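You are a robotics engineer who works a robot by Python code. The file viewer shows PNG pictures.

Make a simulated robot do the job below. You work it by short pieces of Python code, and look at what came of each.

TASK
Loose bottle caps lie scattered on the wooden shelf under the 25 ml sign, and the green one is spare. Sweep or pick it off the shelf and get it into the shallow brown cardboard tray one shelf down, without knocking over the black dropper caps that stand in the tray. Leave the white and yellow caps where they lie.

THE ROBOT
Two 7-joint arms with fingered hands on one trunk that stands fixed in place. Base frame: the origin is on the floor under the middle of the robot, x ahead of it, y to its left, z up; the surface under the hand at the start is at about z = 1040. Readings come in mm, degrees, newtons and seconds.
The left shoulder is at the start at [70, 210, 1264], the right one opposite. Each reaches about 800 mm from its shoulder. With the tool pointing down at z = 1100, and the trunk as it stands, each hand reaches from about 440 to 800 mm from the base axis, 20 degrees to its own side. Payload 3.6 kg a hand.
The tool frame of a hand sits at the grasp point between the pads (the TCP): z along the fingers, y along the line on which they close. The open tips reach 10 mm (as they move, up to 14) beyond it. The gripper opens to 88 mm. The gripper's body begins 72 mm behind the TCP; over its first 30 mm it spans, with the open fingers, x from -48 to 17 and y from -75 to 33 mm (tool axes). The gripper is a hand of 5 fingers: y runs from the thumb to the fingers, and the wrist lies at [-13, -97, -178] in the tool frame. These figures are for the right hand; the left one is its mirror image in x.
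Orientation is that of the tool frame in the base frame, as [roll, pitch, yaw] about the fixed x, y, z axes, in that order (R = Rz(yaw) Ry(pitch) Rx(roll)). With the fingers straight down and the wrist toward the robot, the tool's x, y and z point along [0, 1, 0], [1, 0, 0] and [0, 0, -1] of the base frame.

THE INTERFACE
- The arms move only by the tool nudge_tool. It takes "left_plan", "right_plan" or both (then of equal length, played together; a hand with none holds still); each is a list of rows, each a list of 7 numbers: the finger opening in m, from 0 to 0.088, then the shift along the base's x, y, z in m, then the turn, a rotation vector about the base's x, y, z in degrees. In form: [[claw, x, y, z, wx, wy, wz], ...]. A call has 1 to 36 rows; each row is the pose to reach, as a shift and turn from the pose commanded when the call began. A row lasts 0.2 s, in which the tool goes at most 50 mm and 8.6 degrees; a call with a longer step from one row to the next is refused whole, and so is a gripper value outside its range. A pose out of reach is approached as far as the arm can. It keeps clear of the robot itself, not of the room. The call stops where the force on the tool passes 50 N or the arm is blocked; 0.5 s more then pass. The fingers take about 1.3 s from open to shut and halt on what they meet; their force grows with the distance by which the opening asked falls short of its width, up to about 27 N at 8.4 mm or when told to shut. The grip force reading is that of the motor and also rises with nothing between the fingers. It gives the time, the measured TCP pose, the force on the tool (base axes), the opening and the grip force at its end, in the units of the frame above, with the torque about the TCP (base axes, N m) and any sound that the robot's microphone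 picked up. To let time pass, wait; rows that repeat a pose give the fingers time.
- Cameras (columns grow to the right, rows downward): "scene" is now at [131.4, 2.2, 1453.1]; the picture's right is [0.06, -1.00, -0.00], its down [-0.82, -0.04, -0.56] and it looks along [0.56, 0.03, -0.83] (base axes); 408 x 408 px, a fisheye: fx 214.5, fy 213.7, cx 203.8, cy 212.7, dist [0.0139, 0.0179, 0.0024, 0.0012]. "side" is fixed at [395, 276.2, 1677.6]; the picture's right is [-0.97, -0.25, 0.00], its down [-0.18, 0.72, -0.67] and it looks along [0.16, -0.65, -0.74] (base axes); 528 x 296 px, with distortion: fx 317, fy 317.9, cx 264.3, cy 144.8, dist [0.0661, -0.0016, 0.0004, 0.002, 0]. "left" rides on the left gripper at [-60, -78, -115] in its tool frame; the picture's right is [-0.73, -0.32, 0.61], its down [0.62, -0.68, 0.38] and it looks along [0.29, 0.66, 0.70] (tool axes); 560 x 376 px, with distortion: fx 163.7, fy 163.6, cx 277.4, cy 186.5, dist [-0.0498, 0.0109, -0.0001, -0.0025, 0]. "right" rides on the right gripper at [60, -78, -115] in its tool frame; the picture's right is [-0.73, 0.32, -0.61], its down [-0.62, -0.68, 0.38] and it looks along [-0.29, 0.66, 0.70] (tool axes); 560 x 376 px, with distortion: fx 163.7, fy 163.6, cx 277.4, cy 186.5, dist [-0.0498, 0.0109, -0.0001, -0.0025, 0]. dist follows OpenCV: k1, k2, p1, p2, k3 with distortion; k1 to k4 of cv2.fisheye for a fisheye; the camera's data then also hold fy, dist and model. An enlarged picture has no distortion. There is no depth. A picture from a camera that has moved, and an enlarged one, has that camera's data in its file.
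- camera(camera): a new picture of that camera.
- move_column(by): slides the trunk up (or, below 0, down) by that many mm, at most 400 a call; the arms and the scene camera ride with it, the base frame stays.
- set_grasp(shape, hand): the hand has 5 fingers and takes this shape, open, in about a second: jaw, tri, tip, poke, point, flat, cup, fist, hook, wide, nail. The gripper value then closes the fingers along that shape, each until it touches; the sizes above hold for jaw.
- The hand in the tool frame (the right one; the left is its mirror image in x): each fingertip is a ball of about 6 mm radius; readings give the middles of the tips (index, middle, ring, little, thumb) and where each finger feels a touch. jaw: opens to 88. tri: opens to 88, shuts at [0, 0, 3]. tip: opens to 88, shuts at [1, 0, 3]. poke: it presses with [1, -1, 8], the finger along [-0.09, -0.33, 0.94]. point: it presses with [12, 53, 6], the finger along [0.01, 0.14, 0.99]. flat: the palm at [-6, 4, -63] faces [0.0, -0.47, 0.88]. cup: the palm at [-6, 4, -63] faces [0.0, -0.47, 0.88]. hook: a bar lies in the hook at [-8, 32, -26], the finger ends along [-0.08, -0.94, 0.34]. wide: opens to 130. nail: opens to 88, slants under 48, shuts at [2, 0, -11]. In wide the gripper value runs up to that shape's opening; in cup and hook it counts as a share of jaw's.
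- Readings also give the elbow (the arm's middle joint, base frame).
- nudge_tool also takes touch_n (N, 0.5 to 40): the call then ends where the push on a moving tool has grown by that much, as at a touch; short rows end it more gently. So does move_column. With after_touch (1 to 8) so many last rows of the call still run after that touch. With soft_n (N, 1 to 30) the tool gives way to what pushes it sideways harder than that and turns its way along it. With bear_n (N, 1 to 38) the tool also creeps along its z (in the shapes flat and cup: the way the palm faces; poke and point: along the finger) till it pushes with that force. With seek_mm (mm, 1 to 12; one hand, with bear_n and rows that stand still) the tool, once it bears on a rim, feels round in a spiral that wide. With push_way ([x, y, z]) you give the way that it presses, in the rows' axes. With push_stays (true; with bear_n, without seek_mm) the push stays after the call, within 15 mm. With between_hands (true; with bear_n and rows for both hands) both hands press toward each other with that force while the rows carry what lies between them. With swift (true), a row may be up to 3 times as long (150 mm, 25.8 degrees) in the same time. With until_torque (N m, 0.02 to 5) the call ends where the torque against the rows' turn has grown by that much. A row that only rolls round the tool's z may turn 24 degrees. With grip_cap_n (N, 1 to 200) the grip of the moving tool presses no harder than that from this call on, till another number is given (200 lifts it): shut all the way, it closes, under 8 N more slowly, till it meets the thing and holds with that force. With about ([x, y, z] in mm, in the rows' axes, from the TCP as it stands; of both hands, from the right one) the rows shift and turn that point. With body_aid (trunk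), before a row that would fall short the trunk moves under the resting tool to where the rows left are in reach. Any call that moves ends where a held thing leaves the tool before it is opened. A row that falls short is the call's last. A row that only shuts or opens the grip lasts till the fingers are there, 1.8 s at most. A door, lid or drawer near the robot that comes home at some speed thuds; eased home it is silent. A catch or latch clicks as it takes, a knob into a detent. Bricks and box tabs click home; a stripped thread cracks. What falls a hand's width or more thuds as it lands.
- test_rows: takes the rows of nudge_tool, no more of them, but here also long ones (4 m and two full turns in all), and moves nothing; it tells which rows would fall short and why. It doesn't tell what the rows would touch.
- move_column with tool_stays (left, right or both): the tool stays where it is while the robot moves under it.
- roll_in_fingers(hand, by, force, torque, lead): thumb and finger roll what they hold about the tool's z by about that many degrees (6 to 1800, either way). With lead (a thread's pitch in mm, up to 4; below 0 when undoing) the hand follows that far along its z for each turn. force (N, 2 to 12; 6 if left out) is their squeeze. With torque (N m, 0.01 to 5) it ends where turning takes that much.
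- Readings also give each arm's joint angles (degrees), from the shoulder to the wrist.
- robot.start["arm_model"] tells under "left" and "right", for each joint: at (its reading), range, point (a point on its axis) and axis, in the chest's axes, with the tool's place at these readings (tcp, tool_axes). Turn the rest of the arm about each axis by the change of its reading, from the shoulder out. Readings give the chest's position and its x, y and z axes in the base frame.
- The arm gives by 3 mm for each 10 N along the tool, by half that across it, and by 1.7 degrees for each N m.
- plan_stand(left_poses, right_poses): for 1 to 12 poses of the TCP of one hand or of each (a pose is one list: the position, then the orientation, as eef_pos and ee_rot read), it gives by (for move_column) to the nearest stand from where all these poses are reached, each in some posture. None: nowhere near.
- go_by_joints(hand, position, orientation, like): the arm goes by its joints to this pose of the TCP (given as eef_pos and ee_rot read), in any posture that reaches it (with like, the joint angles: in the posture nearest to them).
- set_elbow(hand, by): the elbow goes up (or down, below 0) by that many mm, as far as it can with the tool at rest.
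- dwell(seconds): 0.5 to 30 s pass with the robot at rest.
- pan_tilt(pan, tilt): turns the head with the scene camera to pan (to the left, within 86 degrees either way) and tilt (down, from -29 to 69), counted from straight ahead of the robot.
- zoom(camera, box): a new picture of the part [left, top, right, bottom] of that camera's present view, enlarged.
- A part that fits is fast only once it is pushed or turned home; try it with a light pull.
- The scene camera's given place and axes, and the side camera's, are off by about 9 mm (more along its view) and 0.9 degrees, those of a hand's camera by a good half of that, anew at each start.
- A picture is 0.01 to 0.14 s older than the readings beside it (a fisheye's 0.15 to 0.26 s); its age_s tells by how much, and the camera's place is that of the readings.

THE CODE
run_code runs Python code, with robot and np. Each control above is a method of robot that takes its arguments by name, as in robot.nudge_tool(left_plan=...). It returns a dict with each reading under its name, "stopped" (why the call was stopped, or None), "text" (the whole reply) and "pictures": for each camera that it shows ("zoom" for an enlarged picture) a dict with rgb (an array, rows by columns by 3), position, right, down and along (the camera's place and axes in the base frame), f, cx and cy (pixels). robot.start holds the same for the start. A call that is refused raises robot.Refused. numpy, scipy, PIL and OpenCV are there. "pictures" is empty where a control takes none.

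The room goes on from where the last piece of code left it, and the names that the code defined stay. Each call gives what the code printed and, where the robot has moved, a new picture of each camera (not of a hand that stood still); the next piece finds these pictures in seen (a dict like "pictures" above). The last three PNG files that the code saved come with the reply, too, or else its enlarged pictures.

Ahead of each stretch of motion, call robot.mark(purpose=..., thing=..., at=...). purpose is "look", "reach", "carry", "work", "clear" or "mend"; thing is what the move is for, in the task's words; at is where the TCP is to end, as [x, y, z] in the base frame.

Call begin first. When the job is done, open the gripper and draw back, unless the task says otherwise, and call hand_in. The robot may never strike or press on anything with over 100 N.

Request:
begin()

```text
The code runs in /workdir/runs/start0.
time: 0.0
left_eef_pos: [474.2, -20.8, 1291.2]
left_ee_rot: [180.0, 0.0, 90.2]
left_contact_force: [-0.4, -0.7, -0.3]
left_ft_torque: [0.01, 0.04, 0.02]
left_finger_gap: 87.5
left_grip_force: 0.1
left_shape: jaw
left_fingertips: [[-5.0, 49.4, 1.5], [9.4, 50.4, 3.7], [22.9, 49.9, 0.1], [36.3, 48.5, -15.9], [0.2, -50.1, 0.2]]
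left_joint angles: [132.7, 17.7, -100.1, 100.9, -86.2, 80.8, -97.4]
left_elbow: [294.2, 276.2, 1464.3]
right_eef_pos: [383.0, -409.1, 1261.0]
right_ee_rot: [-179.8, -0.1, 90.0]
right_contact_force: [-0.2, -1.6, 0.2]
right_ft_torque: [-0.01, 0.01, -0.03]
right_finger_gap: 87.7
right_grip_force: 0.1
right_shape: jaw
right_fingertips: [[5.9, 48.5, 2.2], [-8.2, 49.5, 3.2], [-23.0, 50.7, 0.1], [-35.4, 47.4, -15.8], [0.6, -49.8, 1.1]]
right_joint angles: [45.3, 111.6, -20.6, 120.6, 103.4, -69.6, 22.7]
right_elbow: [17.6, -499.1, 1355.2]
trunk travel left (down, up): [-800.0, 140.0]
chest position: [1.8, -1.1, 1263.8]
chest axes: [[1.0, 0.0, -0.0018], [0.0, 1.0, 0.0014], [0.0018, -0.0014, 1.0]]
head pan, tilt: [3.2, 55.5]
at 0 s; pictures: scene, right, left, side
```

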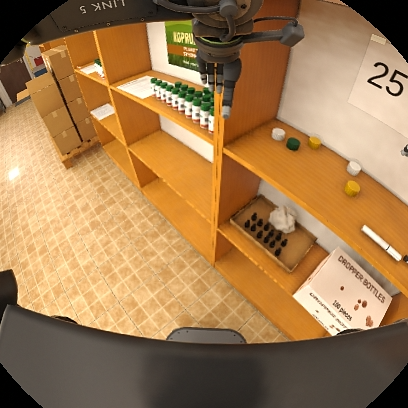

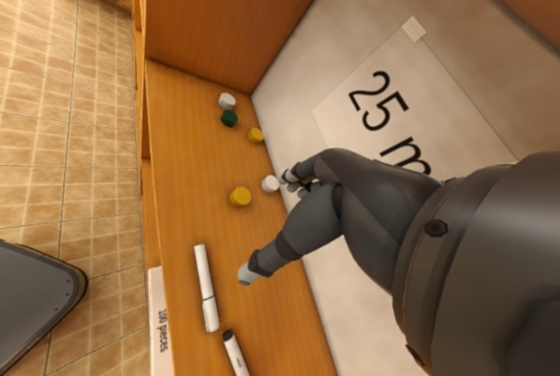

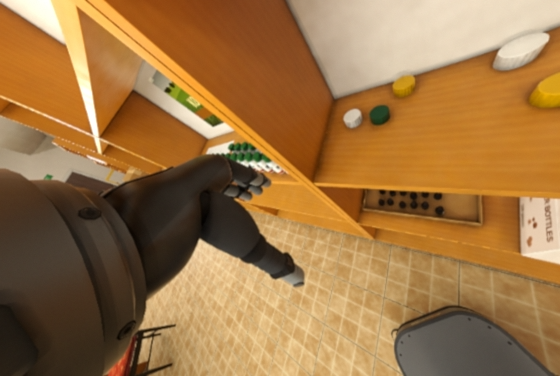

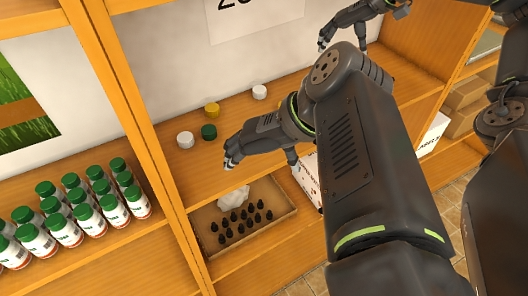

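```python
import numpy as np, cv2, json
from PIL import Image
print(robot.start.keys())
for k,v in robot.start['pictures'].items():
    print(k,{a:(b if a!='rgb' else b.shape) for a,b in v.items()})
print(robot.start['arm_model'])
z1=robot.zoom(camera='scene',box=[220,110,380,270])
z2=robot.zoom(camera='side',box=[150,60,330,260])
z3=robot.zoom(camera='left',box=[300,60,500,260])
for z in (z1,z2,z3):
    print({a:(b if a!='rgb' else b.shape) for a,b in z['pictures']['zoom'].items()})
```

```text
dict_keys(['stopped', 'text', 'time', 'left_eef_pos', 'left_ee_rot', 'left_contact_force', 'left_ft_torque', 'left_finger_gap', 'left_grip_force', 'left_shape', 'left_fingertips', 'left_joint angles', 'left_elbow', 'right_eef_pos', 'right_ee_rot', 'right_contact_force', 'right_ft_torque', 'right_finger_gap', 'right_grip_force', 'right_shape', 'right_fingertips', 'right_joint angles', 'right_elbow', 'trunk travel left (down, up)', 'chest position', 'chest axes', 'head pan, tilt', 'pictures', 'arm_model'])
scene {'position': array([ 131.4,    2.2, 1453.1]), 'right': array([ 0.0552, -0.9985, -0.0015]), 'down': array([-0.8239, -0.0446, -0.565 ]), 'along': array([ 0.5641,  0.0324, -0.8251]), 'f': 214.5, 'cx': 203.8, 'cy': 212.7, 'fy': 213.7, 'dist': array([0.0139, 0.0179, 0.0024, 0.0012]), 'model': 'fisheye', 'age_s': 0.258, 'rgb': (408, 408, 3)}
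right {'position': array([ 306.1, -348.3, 1377. ]), 'right': array([ 0.3231, -0.7272,  0.6056]), 'down': array([-0.6828, -0.6222, -0.3828]), 'along': array([ 0.6553, -0.2899, -0.6976]), 'f': 163.7, 'cx': 277.4, 'cy': 186.5, 'fy': 163.6, 'dist': array([-0.0498,  0.0109, -0.0001, -0.0025,  0.    ]), 'model': 'radial', 'age_s': 0.107, 'rgb': (376, 560, 3)}
left {'position': array([ 396.2,  -79. , 1404.3]), 'right': array([-0.3238, -0.7252, -0.6076]), 'down': array([-0.6815,  0.6244, -0.3819]), 'along': array([ 0.6563,  0.2904, -0.6963]), 'f': 163.7, 'cx': 277.4, 'cy': 186.5, 'fy': 163.6, 'dist': array([-0.0498,  0.0109, -0.0001, -0.0025,  0.    ]), 'model': 'radial', 'age_s': 0.106, 'rgb': (376, 560, 3)}
side {'position': array([ 395. ,  276.2, 1677.6]), 'right': array([-0.9691, -0.2468,  0.    ]), 'down': array([-0.1838,  0.7218, -0.6672]), 'along': array([ 0.1646, -0.6466, -0.7449]), 'f': 317.0, 'cx': 264.3, 'cy': 144.8, 'fy': 317.9, 'dist': array([ 0.0661, -0.0016,  0.0004,  0.002 ,  0.    ]), 'model': 'radial', 'age_s': 0.112, 'rgb': (296, 528, 3)}
{'left': {'at': [132.7, 17.66, -100.06, 100.91, -86.24, 80.82, -97.43], 'range': [[-66.0, 170.0], [-23.0, 147.0], [-147.0, 147.0], [2.0, 144.0], [-164.0, 164.0], [-81.0, 81.0], [-172.0, 172.0]], 'point': [[67.7, 144.2, 0.1], [67.7, 212.1, 0.0], [132.0, 240.1, 59.5], [292.0, 278.1, 200.7], [332.4, 190.5, 215.2], [371.9, -3.4, 205.7], [405.1, -3.4, 161.9]], 'axis': [[0.0, -1.0, 0.0014], [-0.6796, 0.0011, 0.7336], [-0.6991, -0.3043, -0.6471], [0.6303, 0.1653, -0.7586], [-0.1994, 0.9788, 0.0476], [0.7901, 0.1318, 0.5987], [-0.6041, 0.0011, 0.7969]], 'slides': [False, False, False, False, False, False, False], 'tcp': [469.3, -16.3, 28.2], 'tool_axes': [[-0.0013, 1.0, -0.0023], [1.0, 0.0013, 0.0028], [0.0029, -0.0023, -1.0]]}, 'right':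 {'at': [45.26, 111.56, -20.56, 120.55, 103.36, -69.63, 22.67], 'range': [[-66.0, 170.0], [-23.0, 147.0], [-147.0, 147.0], [2.0, 144.0], [-164.0, 164.0], [-81.0, 81.0], [-172.0, 172.0]], 'point': [[67.7, -140.5, 0.5], [67.7, -208.5, 0.6], [43.6, -294.0, 24.5], [13.4, -497.4, 92.9], [103.8, -488.9, 128.7], [282.0, -417.2, 177.0], [315.2, -417.3, 133.2]], 'axis': [[0.0, -1.0, 0.0014], [-0.7026, -0.001, -0.7116], [-0.2615, -0.9297, 0.2595], [-0.3729, 0.3453, 0.8612], [0.8996, 0.362, 0.2444], [0.3074, -0.9222, 0.2345], [0.604, -0.0014, -0.797]], 'slides': [False, False, False, False, False, False, False], 'tcp': [379.3, -404.9, -0.5], 'tool_axes': [[-0.0003, 1.0, -0.0019], [1.0, 0.0003, 0.0027], [0.0027, -0.0019, -1.0]]}}
{'position': array([ 131.4,    2.2, 1453.1]), 'right': array([ 0.0552, -0.9985, -0.0015]), 'down': array([-0.8239, -0.0446, -0.565 ]), 'along': array([ 0.5641,  0.0324, -0.8251]), 'f': 380.5, 'cx': -29.1, 'cy': 264.9, 'age_s': 0.258, 'rgb': (408, 408, 3)}
{'position': array([ 395. ,  276.2, 1677.6]), 'right': array([-0.9691, -0.2468,  0.    ]), 'down': array([-0.1838,  0.7218, -0.6672]), 'along': array([ 0.1646, -0.6466, -0.7449]), 'f': 474.2, 'cx': 299.9, 'cy': 125.9, 'age_s': 0.112, 'rgb': (296, 528, 3)}
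{'position': array([ 396.2,  -79. , 1404.3]), 'right': array([-0.3238, -0.7252, -0.6076]), 'down': array([-0.6815,  0.6244, -0.3819]), 'along': array([ 0.6563,  0.2904, -0.6963]), 'f': 288.0, 'cx': 49.8, 'cy': 237.0, 'age_s': 0.106, 'rgb': (375, 560, 3)}
at 0 s; pictures: 002_zoom.png, 003_zoom.png, 004_zoom.png
```

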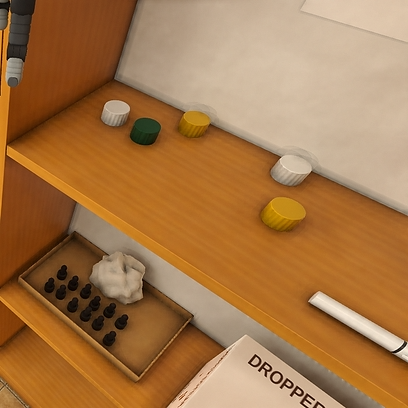

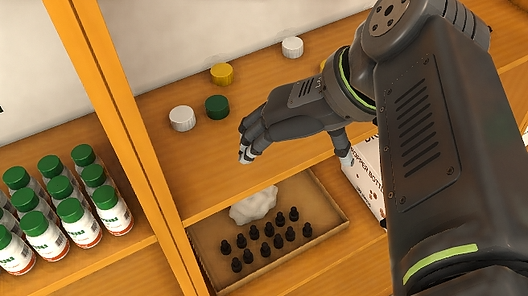

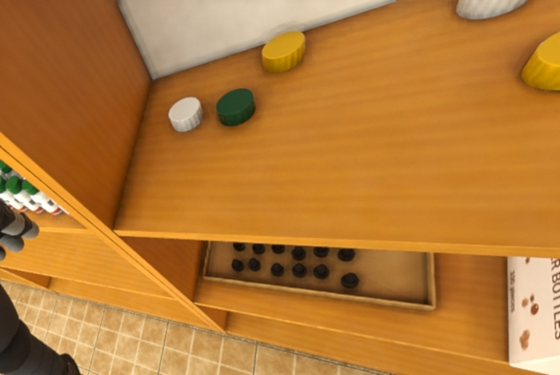

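```python
import numpy as np, cv2
from PIL import Image
def ray(p,u,v):
    fx=p['f']; fy=p.get('fy',fx)
    K=np.array([[fx,0,p['cx']],[0,fy,p['cy']],[0,0,1.]])
    pt=np.array([[[u,v]]],float)
    if 'dist' in p and p.get('model')=='fisheye':
        x,y=cv2.fisheye.undistortPoints(pt,K,np.array(p['dist'],float).reshape(4,1))[0,0]
    elif 'dist' in p:
        x,y=cv2.undistortPointsIter(pt,K,np.array(p['dist'],float),None,None,(3,100,1e-9))[0,0]
    else:
        x,y=(u-p['cx'])/fx,(v-p['cy'])/fy
    d=x*np.array(p['right'])+y*np.array(p['down'])+np.array(p['along'])
    return np.array(p['position'],float),d/np.linalg.norm(d)
def proj(p,P):
    P=np.atleast_2d(np.array(P,float))
    R=np.array([p['right'],p['down'],p['along']])
    c=(P-np.array(p['position']))@R.T
    fx=p['f']; fy=p.get('fy',fx)
    K=np.array([[fx,0,p['cx']],[0,fy,p['cy']],[0,0,1.]])
    if 'dist' in p and p.get('model')=='fisheye':
        return cv2.fisheye.projectPoints(c.reshape(-1,1,3),np.zeros(3),np.zeros(3),K,np.array(p['dist'],float))[0].reshape(-1,2)
    d=np.array(p['dist'],float) if 'dist' in p else np.zeros(5)
    return cv2.projectPoints(c,np.zeros(3),np.zeros(3),K,d)[0].reshape(-1,2)
def tri(rays):
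    A=np.zeros((3,3));b=np.zeros(3)
    for o,d in rays:
        M=np.eye(3)-np.outer(d,d);A+=M;b+=M@o
    P=np.linalg.solve(A,b)
    return P.round(1),[round(float(np.linalg.norm(np.cross(P-o,d))),1) for o,d in rays]
def onz(r,z):
    o,d=r; return (o+d*(z-o[2])/d[2]).round(1)
def zoom(cam,box,name=None,s=2):
    p=robot.zoom(camera=cam,box=box)['pictures']['zoom']
    if name:
        im=Image.fromarray(p['rgb']); im=im.resize((im.width*s,im.height*s),Image.LANCZOS); im.save(name)
    return p
def r2(p,u,v,s=2):
    return ray(p,(u+0.5)/s-0.5,(v+0.5)/s-0.5)
S0=robot.start['pictures']
zs=zoom('scene',[260,110,340,190],'a.png')
zd=zoom('side',[150,90,260,160],'b.png')
zl=zoom('left',[320,60,440,140],'c.png')
```

```text
at 0 s; pictures: a.png, b.png, c.png
```

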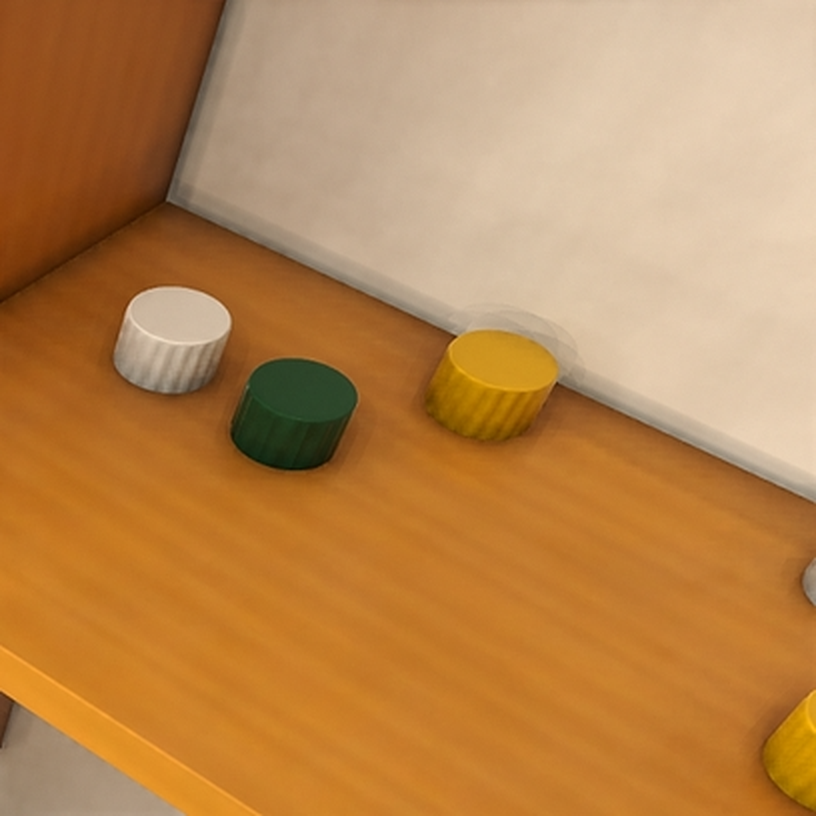

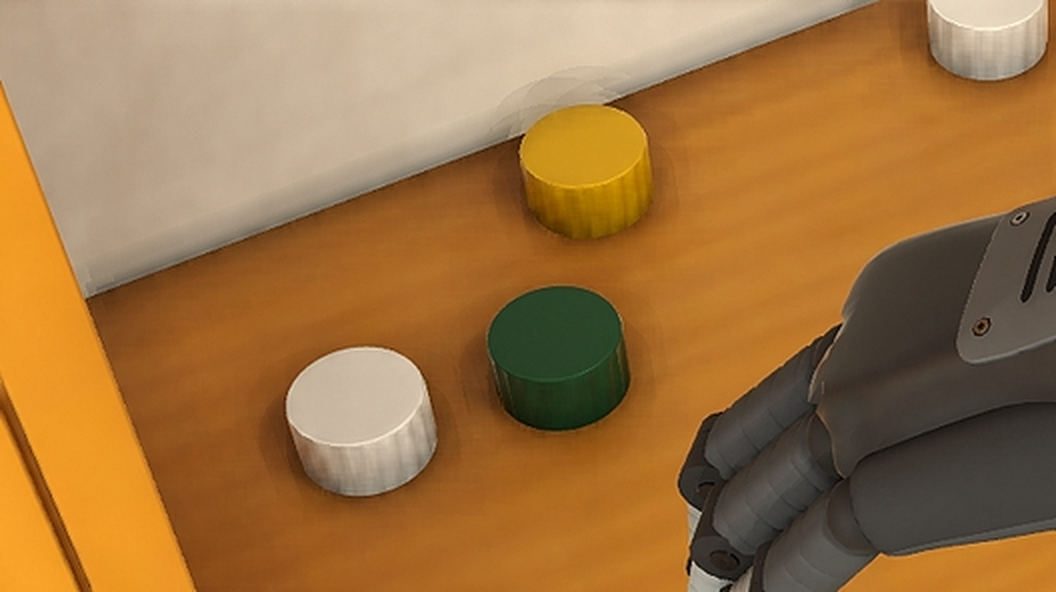

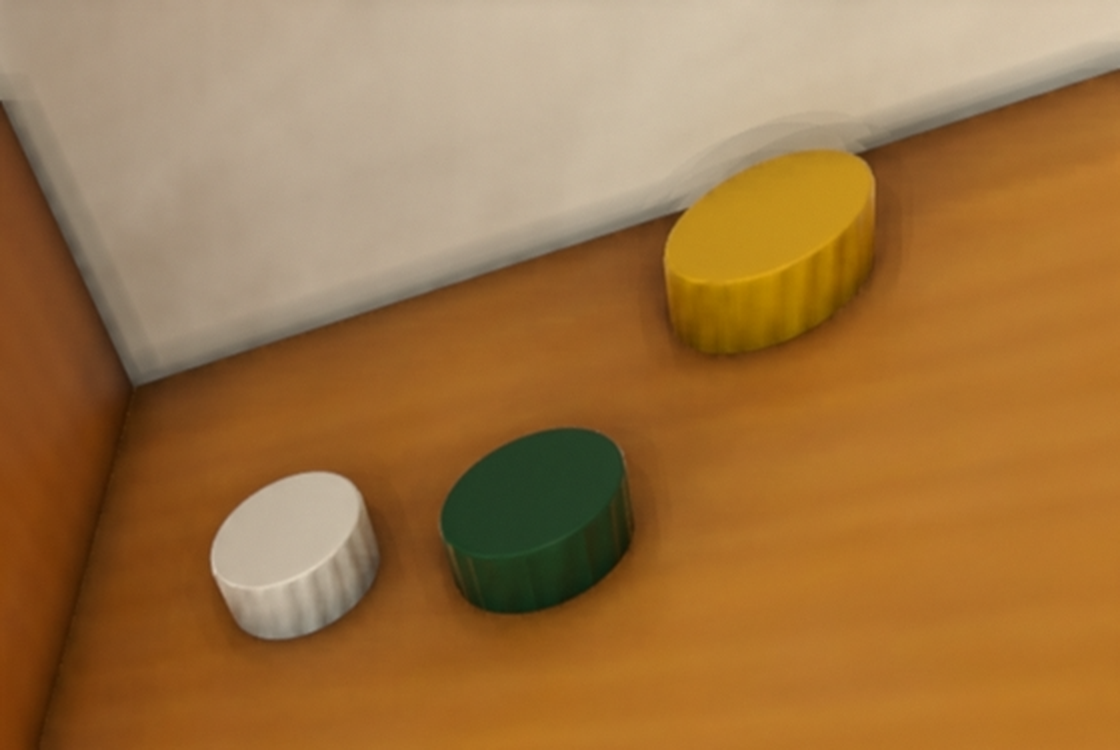

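```python
zs2=zoom('scene',[220,180,325,285],'a.png')
zd2=zoom('side',[170,165,320,275],'b.png')
zr=zoom('right',[130,50,310,220],'c.png')
```

```text
at 0 s; pictures: a.png, b.png, c.png
```

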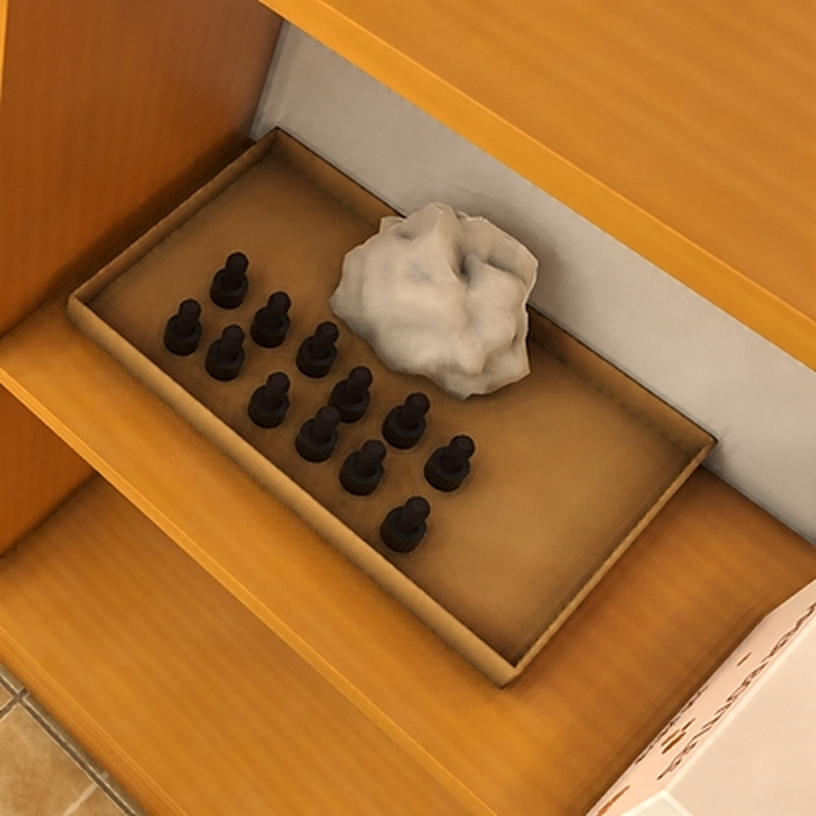

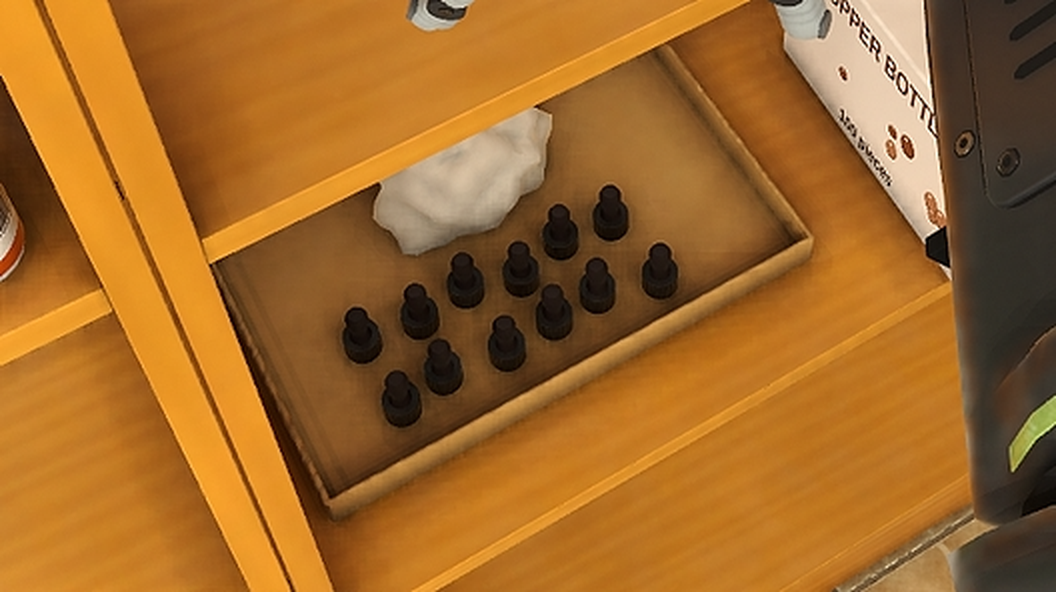

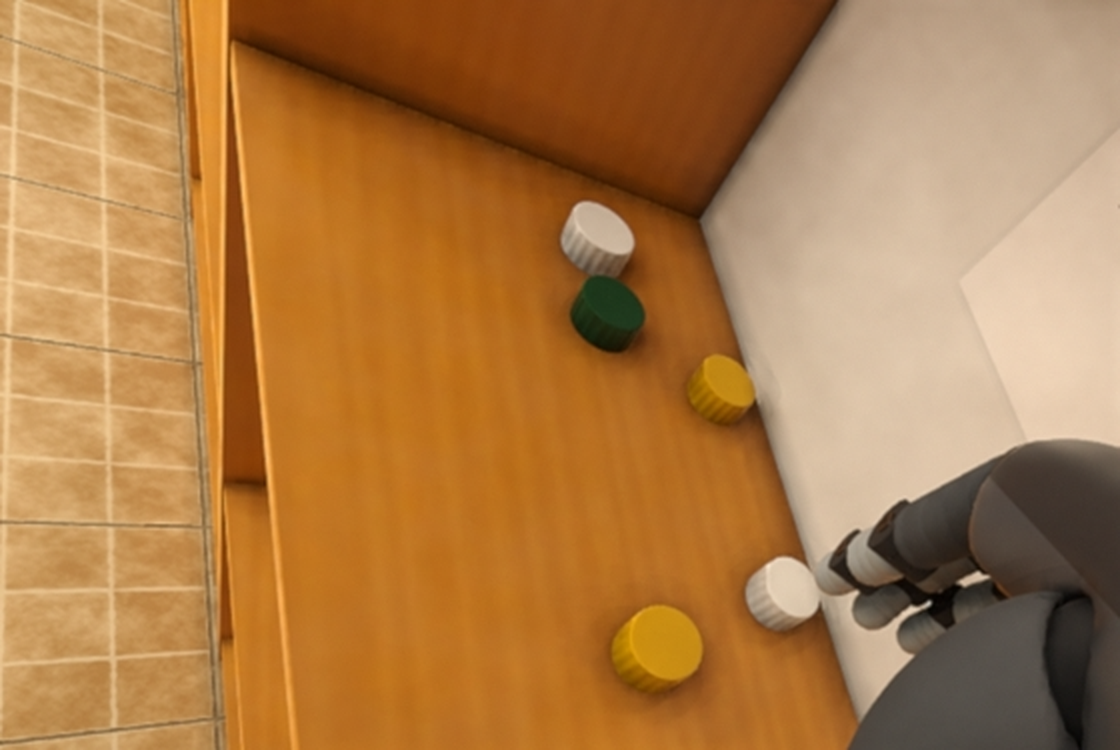

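```python
obs={
'green':[(zs,302,390),(zd,556,333),(zl,533,492),(zr,614,305)],
'white':[(zs,179,315),(zd,357,396),(zl,287,529),(zr,603,229)],
'yellow':[(zs,503,360),(zd,584,145),(zl,770,216),(zr,726,381)],
'corner':[(zs,167,202),(zl,134,386),(zr,700,218)],
'trayFL':[(zs2,70,298),(zd2,331,499)],
'trayFR':[(zs2,514,672),(zd2,811,238)],
'dropF6':[(zs2,417,505),(zd2,660,250)],
'dropB6':[(zs2,462,444),(zd2,610,192)],
'dropF1':[(zs2,190,307),(zd2,397,378)],
'dropB1':[(zs2,237,260),(zd2,357,314)],
}
P={}
for k,l in obs.items():
    rs=[r2(*x) for x in l]
    P[k]=tri(rs)[0]
    print(k,tri(rs))
    if len(l)>2: print('   hands',tri(rs[-2:]))
print('front corner',onz(r2(zr,233,41),1040),onz(r2(zr,296,745),1040), onz(r2(zd2,203,239),1040),onz(r2(zd2,700,0),1040))
```

```text
green (array([ 687.4, -260.8, 1066.2]), [4.6, 8.0, 6.0, 3.7])
   hands (array([ 694.9, -261.2, 1055.2]), [1.9, 1.9])
white (array([ 737. , -220. , 1066.7]), [4.9, 7.6, 5.0, 3.3])
   hands (array([ 744.7, -219.7, 1057.2]), [1.6, 1.6])
yellow (array([ 708. , -344.3, 1068.1]), [4.2, 8.5, 6.6, 3.3])
   hands (array([ 713.3, -345.7, 1058.2]), [2.0, 2.0])
corner (array([ 880.4, -243. , 1034.8]), [1.4, 3.4, 2.6])
   hands (array([ 878.6, -243.5, 1035.4]), [2.9, 2.9])
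trayFL (array([684. , -99.2, 607.4]), [8.3, 8.3])
trayFR (array([ 427.2, -361.6,  606. ]), [5.2, 5.2])
dropF6 (array([ 524.4, -312.2,  628.8]), [6.2, 6.2])
dropB6 (array([ 569.5, -348.4,  628.3]), [6.3, 6.3])
dropF1 (array([ 666.8, -178.9,  627.6]), [7.0, 7.0])
dropB1 (array([ 707.6, -214.7,  628.8]), [7.2, 7.2])
front corner [ 661.2  -35.4 1040. ] [ 381.5 -312.9 1040. ] [ 662.1  -43.3 1040. ] [ 488.7 -218.6 1040. ]
at 0 s; pictures: none, as the robot has not moved
```

```python
za=zoom('scene',[270,220,408,358],'a.png')
zb=zoom('left',[340,150,560,298],'b.png')
zc=zoom('side',[230,0,528,200],'c.png')
```

```text
at 0 s; pictures: a.png, b.png, c.png
```

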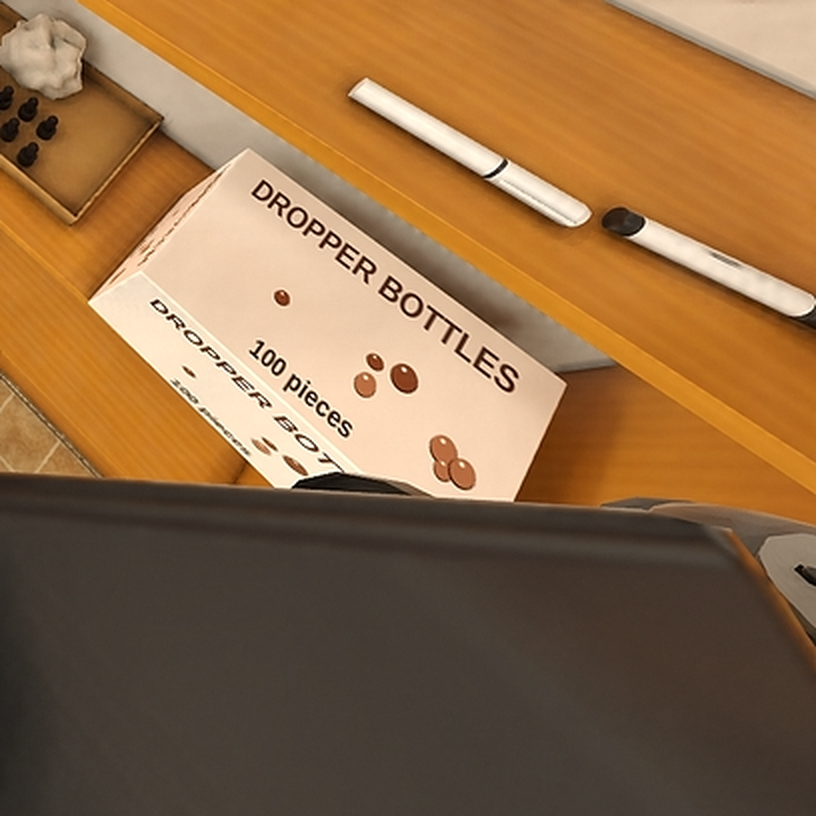

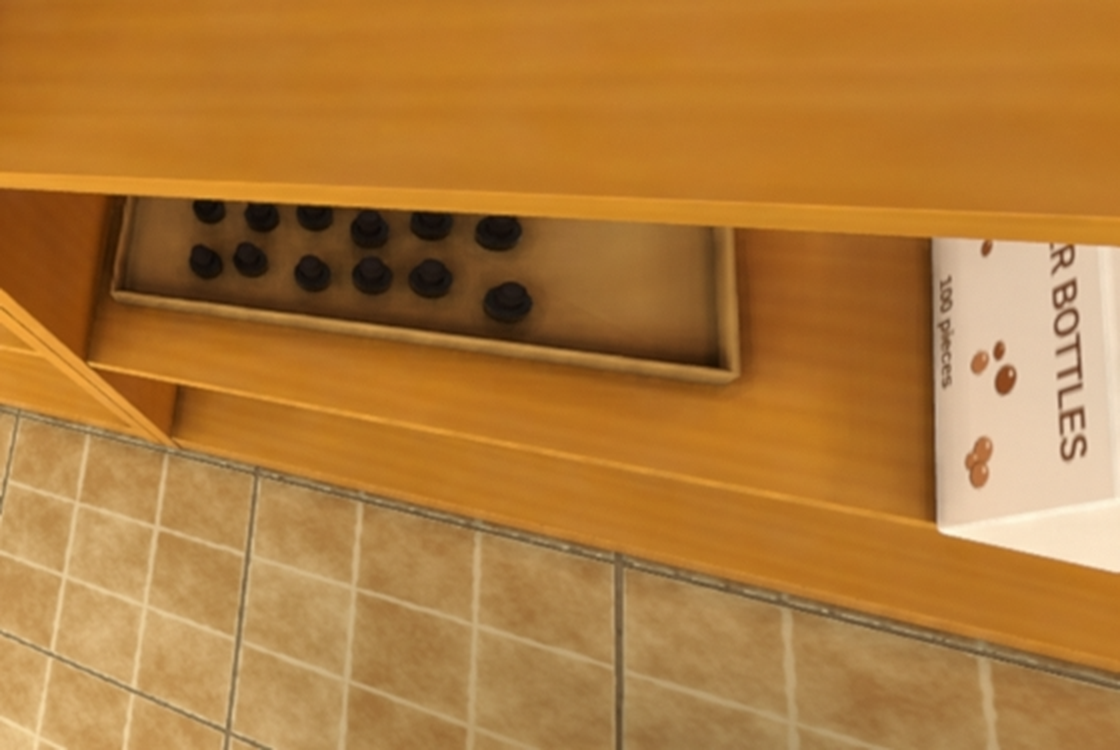

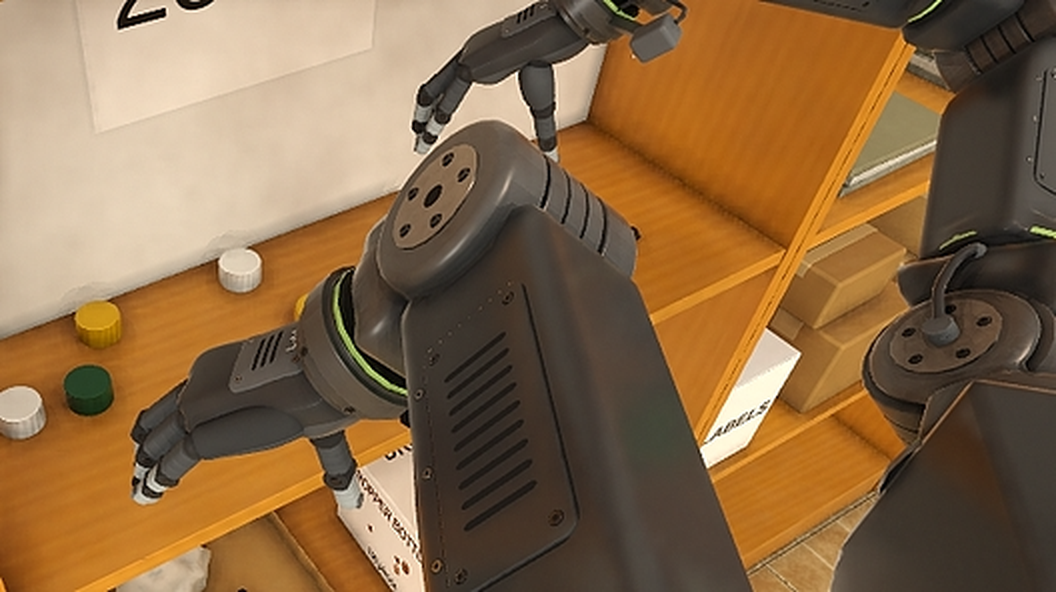

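```python
for n,c in (('a.png','scene'),('b.png','right'),('c.png','left')):
    im=Image.fromarray(S0[c]['rgb']); im.resize((im.width*2,im.height*2),Image.LANCZOS).save(n)
```

```text
at 0 s; pictures: a.png, b.png, c.png
```

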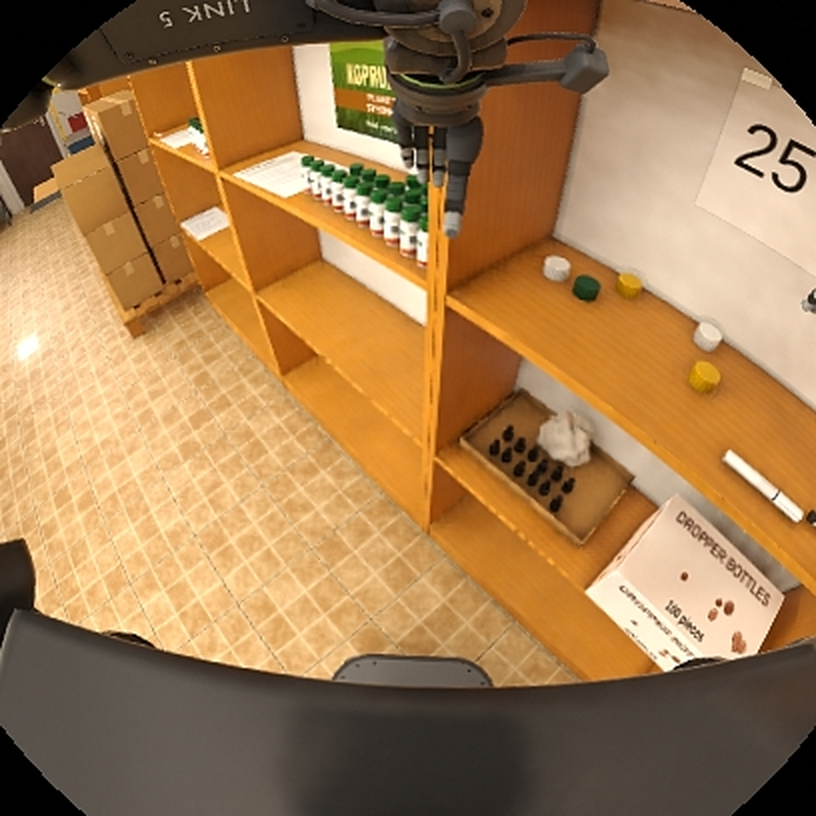

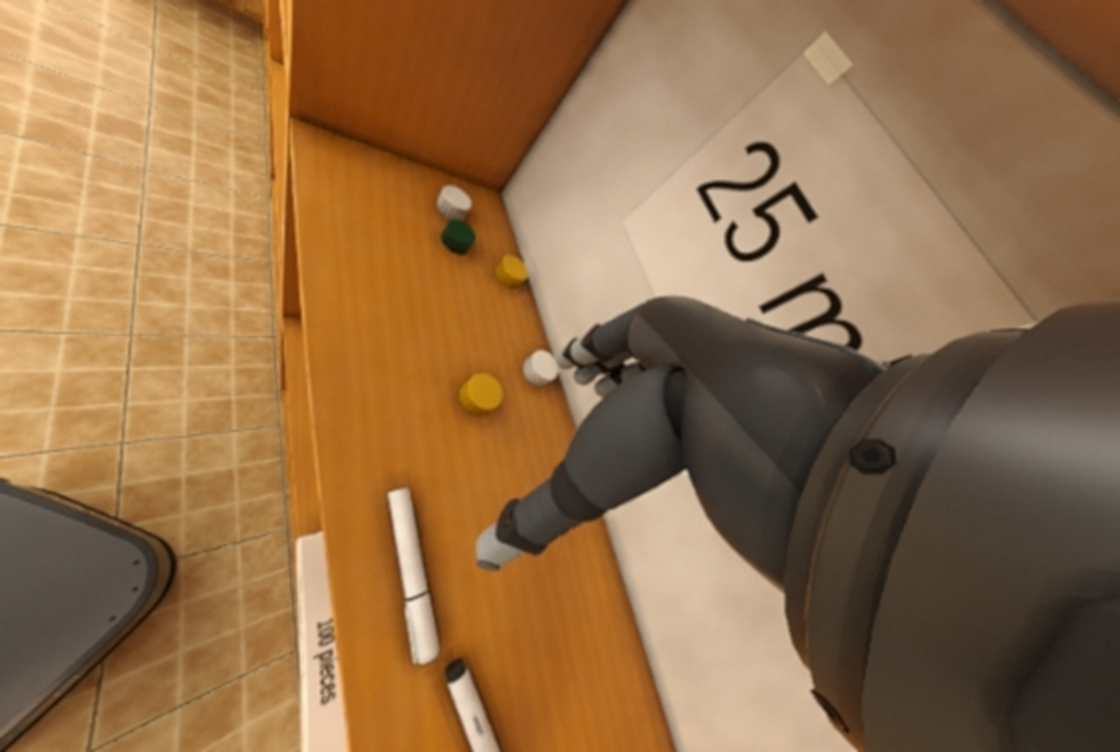

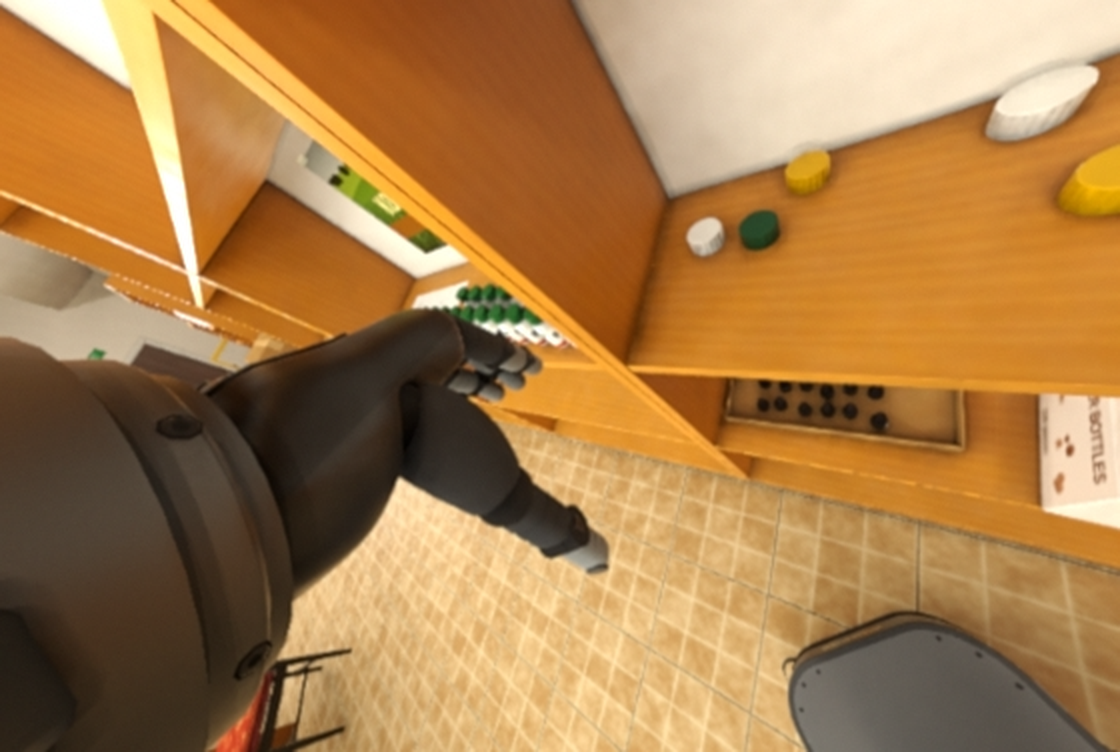

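```python
from scipy.spatial.transform import Rotation as Rot
from scipy.optimize import least_squares
def Rm(rpy): return Rot.from_euler('xyz',rpy,degrees=True).as_matrix()
Sc,Ri,Le=S0['scene'],S0['right'],S0['left']
O={
'green':[('scene',zs,302,390),('side',zd,556,333),('left',zl,533,492),('right',zr,614,305)],
'white':[('scene',zs,179,315),('side',zd,357,396),('left',zl,287,529),('right',zr,603,229)],
'yellow':[('scene',zs,503,360),('side',zd,584,145),('left',zl,770,216),('right',zr,726,381)],
'white2':[('scene',Sc,710,331),('side',zc,239,262),('left',Le,1046,89),('right',zr,788,590)],
'yellow2':[('scene',Sc,706,372),('right',zr,663,643)],
'corner':[('scene',zs,167,202),('left',zl,134,386),('right',zr,700,218)],
'fcorner':[('scene',Sc,448,293),('side',zd2,203,239),('right',zr,233,41),('left',Le,628,364)],
'trayFL':[('scene',zs2,70,298),('side',zd2,331,499),('left',zb,112,292)],
'trayFR':[('scene',zs2,514,672),('side',zd2,811,238),('left',zb,736,376)],
'dropF6':[('scene',zs2,417,505),('side',zd2,660,250),('left',zb,508,294)],
'dropB6':[('scene',zs2,462,444),('side',zd2,610,192)],
'dropF1':[('scene',zs2,190,307),('side',zd2,397,378),('left',zb,200,252)],
'dropB1':[('scene',zs2,237,260),('side',zd2,357,314)],
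'boxFLb':[('scene',za,90,301),('left',zb,939,531)],
'boxFLt':[('scene',za,141,272),('right',Ri,297,538)],
'sign':[('scene',Sc,696,203),('side',zc,97,132),('right',zr,961,281)],
'pen':[('scene',za,358,86),('right',Ri,399,490)],
}
cams=['scene','side','left','right']
RAY={k:[(c,)+r2(p,u,v) for c,p,u,v in l] for k,l in O.items()}
names=list(O)
X0=np.array([tri([(o,d) for c,o,d in RAY[k]])[0] for k in names])
sig={'scene':(6,0.6),'side':(6,0.6),'left':(3.3,0.33),'right':(3.3,0.33)}
def res(x):
    C={c:x[6*i:6*i+6] for i,c in enumerate(cams)}
    X=x[24:].reshape(-1,3); r=[]
    for c in cams: r+=list(C[c][:3]/sig[c][0])+list(C[c][3:]/sig[c][1])
    for k,Pk in zip(names,X):
        for c,o,d in RAY[k]:
            o2=o+C[c][:3]; d2=Rot.from_rotvec(C[c][3:],degrees=True).apply(d)
            e=(Pk-o2)/np.linalg.norm(Pk-o2)
            r+=list(np.cross(e,d2)/0.002)
    r.append((X[names.index('corner'),2]-X[names.index('fcorner'),2])/1)
    r.append((X[names.index('corner'),2]-1040)/5)
    for a in ('white','yellow','white2'): r.append((X[0,2]-X[names.index(a),2])/1)
    r.append((X[names.index('trayFL'),2]-X[names.index('trayFR'),2])/1)
    return np.array(r)
sol=least_squares(res,np.r_[np.zeros(24),X0.ravel()],loss='soft_l1')
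print(sol.cost)
CC={c:sol.x[6*i:6*i+6] for i,c in enumerate(cams)}
for c in cams: print(c,CC[c].round(2))
X=dict(zip(names,sol.x[24:].reshape(-1,3)))
def rc(c,p,u,v,s=2):
    o,d=r2(p,u,v,s); return o+CC[c][:3],Rot.from_rotvec(CC[c][3:],degrees=True).apply(d)
Og=X['fcorner'].copy(); zt=Og[2]
e2=onz(rc('right',zr,296,745),zt); U=(e2-Og);U[2]=0;U/=np.linalg.norm(U); W=np.array([-U[1],U[0],0])
print('U',U,'W',W,np.degrees(np.arctan2(W[1],W[0])))
def uw(P): P=np.array(P,float); return np.array([(P-Og)@U,(P-Og)@W,P[2]]).round(1)
def xyz(u,w,z): p=Og+u*U+w*W; p[2]=z; return p
for k in names: print(k,X[k].round(1),uw(X[k]))
ztr=X['trayFR'][2]
print('trayBR',uw(onz(rc('scene',zs2,717,440),ztr)),'trayBL',uw(onz(rc('scene',zs2,276,127),ztr)))
print('boxBLt',uw(onz(rc('scene',za,248,149),X['boxFLt'][2])),'boxBRt',uw(onz(rc('scene',za,566,384),X['boxFLt'][2])))
print('right corner',uw(onz(rc('side',zc,783,251),zt)),uw(onz(rc('side',zc,588,121),zt)))
def onw(r,w):
    o,d=r; t=(w-(o-Og)@W)/(d@W); return o+t*d
print('upper shelf',uw(onw(rc('right',Ri,1000,15),300)),uw(onw(rc('right',Ri,1110,100),300)))
print('lower shelf front',uw(onw(rc('left',zb,90,364),0)),uw(onw(rc('left',zb,930,521),0)),uw(onw(rc('scene',zs2,0,368),0)))
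print('underside',uw(onw(rc('side',zd2,209,262),0)))
zg=X['green'][2]
print('dia',np.linalg.norm(onz(rc('side',zd,487,345),zg)-onz(rc('side',zd,625,322),zg)),np.linalg.norm(onz(rc('scene',zs,247,385),zg)-onz(rc('scene',zs,358,397),zg)))
for k in ('right_eef_pos','left_eef_pos','right_elbow','left_elbow'): print(k,uw(robot.start[k]))
print('shoulder',uw([70,-210,1264]),'base',uw([0,0,0]))
```

```text
13.242845049325702
scene [-0.64 -0.91 -7.44  0.66 -0.58 -0.78]
side [ 2.66  2.22  3.4   0.81  0.12 -0.35]
left [-1.23 -1.34 -0.44 -0.48 -0.07  0.21]
right [0.62 0.92 0.58 0.15 0.17 0.08]
U [-0.71035843 -0.70384011  0.        ] W [ 0.70384011 -0.71035843  0.        ] -45.26408591635957
green [ 687.2 -260.4 1063.1] [ 141.8  179.6 1063.1]
white [ 737.7 -219.9 1063.1] [  77.5  186.3 1063.1]
yellow [ 708.2 -344.5 1063.5] [ 186.1  254.  1063.5]
white2 [ 597.1 -456.4 1063.3] [ 343.8  255.3 1063.3]
yellow2 [ 510.9 -408.2 1058.5] [ 371.1  160.4 1058.5]
corner [ 869.4 -243.3 1040.9] [3.0000e-01 2.9560e+02 1.0409e+03]
fcorner [ 661.6  -33.1 1041. ] [   0.    0. 1041.]
trayFL [689.  -92.7 598.7] [ 22.5  61.6 598.7]
trayFR [ 426.  -351.2  598.8] [391.3  60.2 598.8]
dropF6 [ 523.3 -301.3  623.7] [287.   93.2 623.7]
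dropB6 [ 569.5 -340.6  619.3] [281.9 153.6 619.3]
dropF1 [ 669.5 -172.5  619. ] [ 92.5 104.6 619. ]
dropB1 [ 710.7 -209.   619.4] [ 88.9 159.5 619.4]
boxFLb [ 323.1 -352.6  583.5] [465.3 -11.2 583.5]
boxFLt [ 322.3 -355.8  732.3] [468.1  -9.6 732.3]
sign [ 710.  -405.6 1225.9] [ 227.8  298.7 1225.9]
pen [ 379.6 -394.4 1046.1] [ 454.6   58.2 1046.1]
trayBR [392.9 293.7 598.8] trayBL [ 21.7 293.4 598.8]
boxBLt [479.6 221.4 732.3] boxBRt [811.1 204.9 732.3]
right corner [ 862.3   -1.8 1041. ] [ 865.2  293.4 1041. ]
upper shelf [ 304.5  300.  1488.9] [ 381.9  300.  1490.5]
lower shelf front [ -2.1   0.  538.7] [473.3   0.  544.3] [ 14.9   0.  560. ]
underside [-6.0000e-01 -0.0000e+00  1.0203e+03]
dia 43.82921400162226 42.859071385180506
right_eef_pos [ 462.6   71.  1261. ]
left_eef_pos [ 124.5 -140.6 1291.2]
right_elbow [ 785.5 -122.2 1355.2]
left_elbow [  43.3 -478.3 1464.3]
shoulder [ 544.8 -290.7 1264. ] base [ 446.7 -489.2    0. ]
at 0 s; pictures: none, as the robot has not moved
```

```python
def Rdown(yaw,tilt=0):
    # tilt>0: fingers lean forward (toward tool +y)
    R=Rm([180,0,yaw])
    return R@Rot.from_rotvec([-tilt,0,0],degrees=True).as_matrix()
def rpy(R): return Rot.from_matrix(R).as_euler('xyz',degrees=True)
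cur={'p':np.array(robot.start['right_eef_pos'],float),'R':Rm(robot.start['right_ee_rot'])}
def rows_from(pts,Rs,gs,p0=None,R0=None):
    p0=cur['p'] if p0 is None else p0; R0=cur['R'] if R0 is None else R0
    return [[float(g)]+[float(a) for a in (np.array(p)-p0)/1000]+[float(a) for a in Rot.from_matrix(R@R0.T).as_rotvec(degrees=True)] for p,R,g in zip(pts,Rs,gs)]
G=X['green'].copy()
Rg=Rdown(62)
t=robot.test_rows(right_plan=rows_from([[500,-340,1190],[G[0],G[1],1120],[G[0],G[1],1052]],[Rdown(78),Rg,Rg],[.08,.07,.07]))
print(t)
for yaw in (45,62,75):
  for tl in (0,):
    R=Rdown(yaw,tl)
    print(yaw,robot.plan_stand(right_poses=[list(xyz(345,150,590))+list(rpy(R)),list(xyz(345,-80,700))+list(rpy(R))])['text'])
```

```text
{'stopped': None, 'text': 'right hand would fall short: row 2, 3 (row 2: joint 1, 2 at its end (1 is at the shoulder); short by 17.0 mm and 1.0 degrees; another posture of the arm reaches the last pose; with body_aid the robot looks for a place from which the rows are in reach)\nright fingertips at the last pose, as now bent (base frame): [[732.0, -277.0, 1051.0], [727.0, -290.0, 1050.0], [720.0, -302.0, 1053.0], [712.0, -313.0, 1069.0], [643.0, -235.0, 1052.0]]', 'right hand would fall short': 'row 2, 3 (row 2: joint 1, 2 at its end (1 is at the shoulder); short by 17.0 mm and 1.0 degrees; another posture of the arm reaches the last pose; with body_aid the robot looks for a place from which the rows are in reach)', 'right fingertips at the last pose, as now bent (base frame)': [[732.0, -277.0, 1051.0], [727.0, -290.0, 1050.0], [720.0, -302.0, 1053.0], [712.0, -313.0, 1069.0], [643.0, -235.0, 1052.0]], 'pictures': {}}
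45 by: -500.0
62 by: -600.0
75 by: -200.0
at 0 s; pictures: scene, side
```

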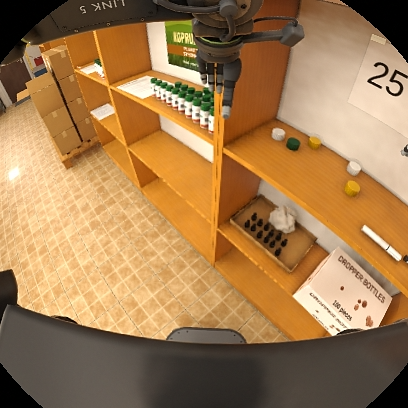

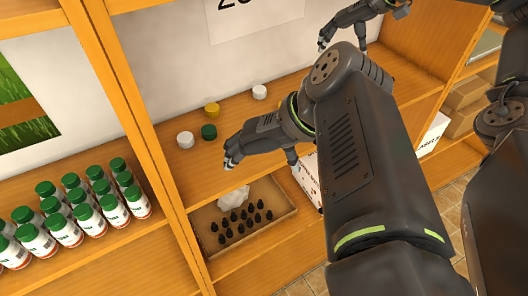

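```python
AM=robot.start['arm_model']
CH=np.array(robot.start['chest position']); CA=np.array(robot.start['chest axes']).T
def fk(q,hand='right',dz=0):
    m=AM[hand]; pts=np.array(m['point']+[m['tcp']],float); ax=np.array(m['axis'],float); Rt=np.array(m['tool_axes'],float).T
    for i in range(7):
        Rr=Rot.from_rotvec(ax[i]/np.linalg.norm(ax[i])*(q[i]-m['at'][i]),degrees=True).as_matrix()
        pts[i+1:]=(pts[i+1:]-pts[i])@Rr.T+pts[i]; ax[i+1:]=ax[i+1:]@Rr.T; Rt=Rr@Rt
    return pts@CA.T+CH+[0,0,dz],CA@Rt
q0=np.array(AM['right']['at']); LIM=np.array(AM['right']['range'])
print(fk(q0)[0].round(0))
def ik(p,R,qi,dz=0,elb=None,wq=0.02):
    def f(q):
        pts,Rt=fk(q,dz=dz)
        r=list(pts[7]-p)+list(5*Rot.from_matrix(Rt@R.T).as_rotvec(degrees=True))+list(wq*(q-qi))
        if elb is not None: r.append(0.1*(pts[3,2]-elb))
        return r
    s=least_squares(f,np.clip(qi,LIM[:,0]+1,LIM[:,1]-1),bounds=(LIM[:,0],LIM[:,1]))
    pts,Rt=fk(s.x,dz=dz)
    return s.x,pts,np.linalg.norm(pts[7]-p)
np.set_printoptions(suppress=True,linewidth=160)
for yaw,tl in ((62,0),(62,15),(75,0),(75,15),(90,0),(90,15)):
    for elb in (1150,1250,1330):
        q,pts,e=ik(np.array([G[0],G[1],1052]),Rdown(yaw,tl),q0,elb=elb)
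        print(yaw,tl,elb,q.round(0),round(e,1),'elb',uw(pts[3]),'wr',uw(pts[5]))
```

```text
[[  70. -142. 1264.]
 [  70. -210. 1264.]
 [  45. -295. 1288.]
 [  15. -499. 1356.]
 [ 106. -490. 1392.]
 [ 284. -419. 1440.]
 [ 317. -419. 1396.]
 [ 381. -406. 1262.]]
62 0 1150 [ 70.  31. -59.  68.  35. -81.  57.] 0.5 elb [ 454.3   -8.1 1183.3] wr [ 182.9   91.1 1229.3]
62 0 1250 [ 87.  35. -91.  68.  54. -70.  69.] 0.0 elb [ 461.8    4.9 1248.5] wr [ 182.6   90.8 1229.7]
62 0 1330 [ 107.   29. -130.   68.   78.  -53.   77.] 0.0 elb [ 440.4   -8.3 1326.6] wr [ 182.6   90.8 1229.7]
62 15 1150 [ 61.  34. -56.  81.  17. -79.  65.] 0.0 elb [ 476.9  -13.2 1150.1] wr [ 195.3   50.1 1198.6]
62 15 1250 [ 87.  39. -98.  81.  37. -69.  86.] 0.0 elb [ 480.9    9.6 1248.1] wr [ 195.3   50.1 1198.6]
62 15 1330 [ 107.   31. -132.   81.   51.  -56.  101.] 0.0 elb [ 452.9   -4.  1326.6] wr [ 195.3   50.1 1198.6]
75 0 1150 [ 62.  29. -42.  70.  31. -80.  37.] 0.0 elb [ 456.1  -18.7 1151.1] wr [ 201.5  102.3 1229.7]
75 0 1250 [ 87.  38. -91.  70.  59. -63.  55.] 0.0 elb [ 478.3    9.1 1248.4] wr [ 201.5  102.3 1229.7]
75 0 1330 [ 107.   32. -130.   70.   80.  -45.   63.] 0.0 elb [ 457.    -2.8 1326.6] wr [ 201.5  102.3 1229.8]
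75 15 1150 [ 60.  38. -54.  84.  24. -69.  54.] 0.0 elb [ 502.1   -8.3 1150. ] wr [ 223.    65.4 1198.6]
75 15 1250 [ 87.  43. -97.  84.  38. -57.  75.] 0.0 elb [ 506.9   14.  1247.9] wr [ 223.    65.4 1198.6]
75 15 1330 [ 108.   36. -132.   84.   47.  -44.   93.] 0.0 elb [ 479.     3.1 1326.3] wr [ 223.    65.4 1198.6]
90 0 1150 [ 61.  31. -40.  69.  40. -74.  20.] 0.0 elb [ 466.5  -15.6 1151.1] wr [ 219.5  120.3 1229.7]
90 0 1250 [ 86.  40. -90.  69.  68. -55.  36.] 0.0 elb [ 490.5   11.5 1248.3] wr [ 219.5  120.4 1229.7]
90 0 1330 [ 108.   34. -131.   69.   91.  -36.   40.] 0.0 elb [ 468.4    0.5 1326.4] wr [ 219.5  120.3 1229.8]
90 15 1150 [ 58.  42. -51.  83.  36. -58.  36.] 0.0 elb [ 521.9   -6.  1149.9] wr [ 249.8   90.3 1198.6]
90 15 1250 [ 87.  48. -97.  83.  46. -43.  58.] 0.0 elb [ 528.6   15.9 1247.6] wr [ 249.8   90.3 1198.6]
90 15 1330 [ 109.   40. -134.   83.   49.  -29.   79.] 0.0 elb [ 500.1    7.2 1325.6] wr [ 249.8   90.3 1198.7]
at 0 s; pictures: none, as the robot has not moved
```

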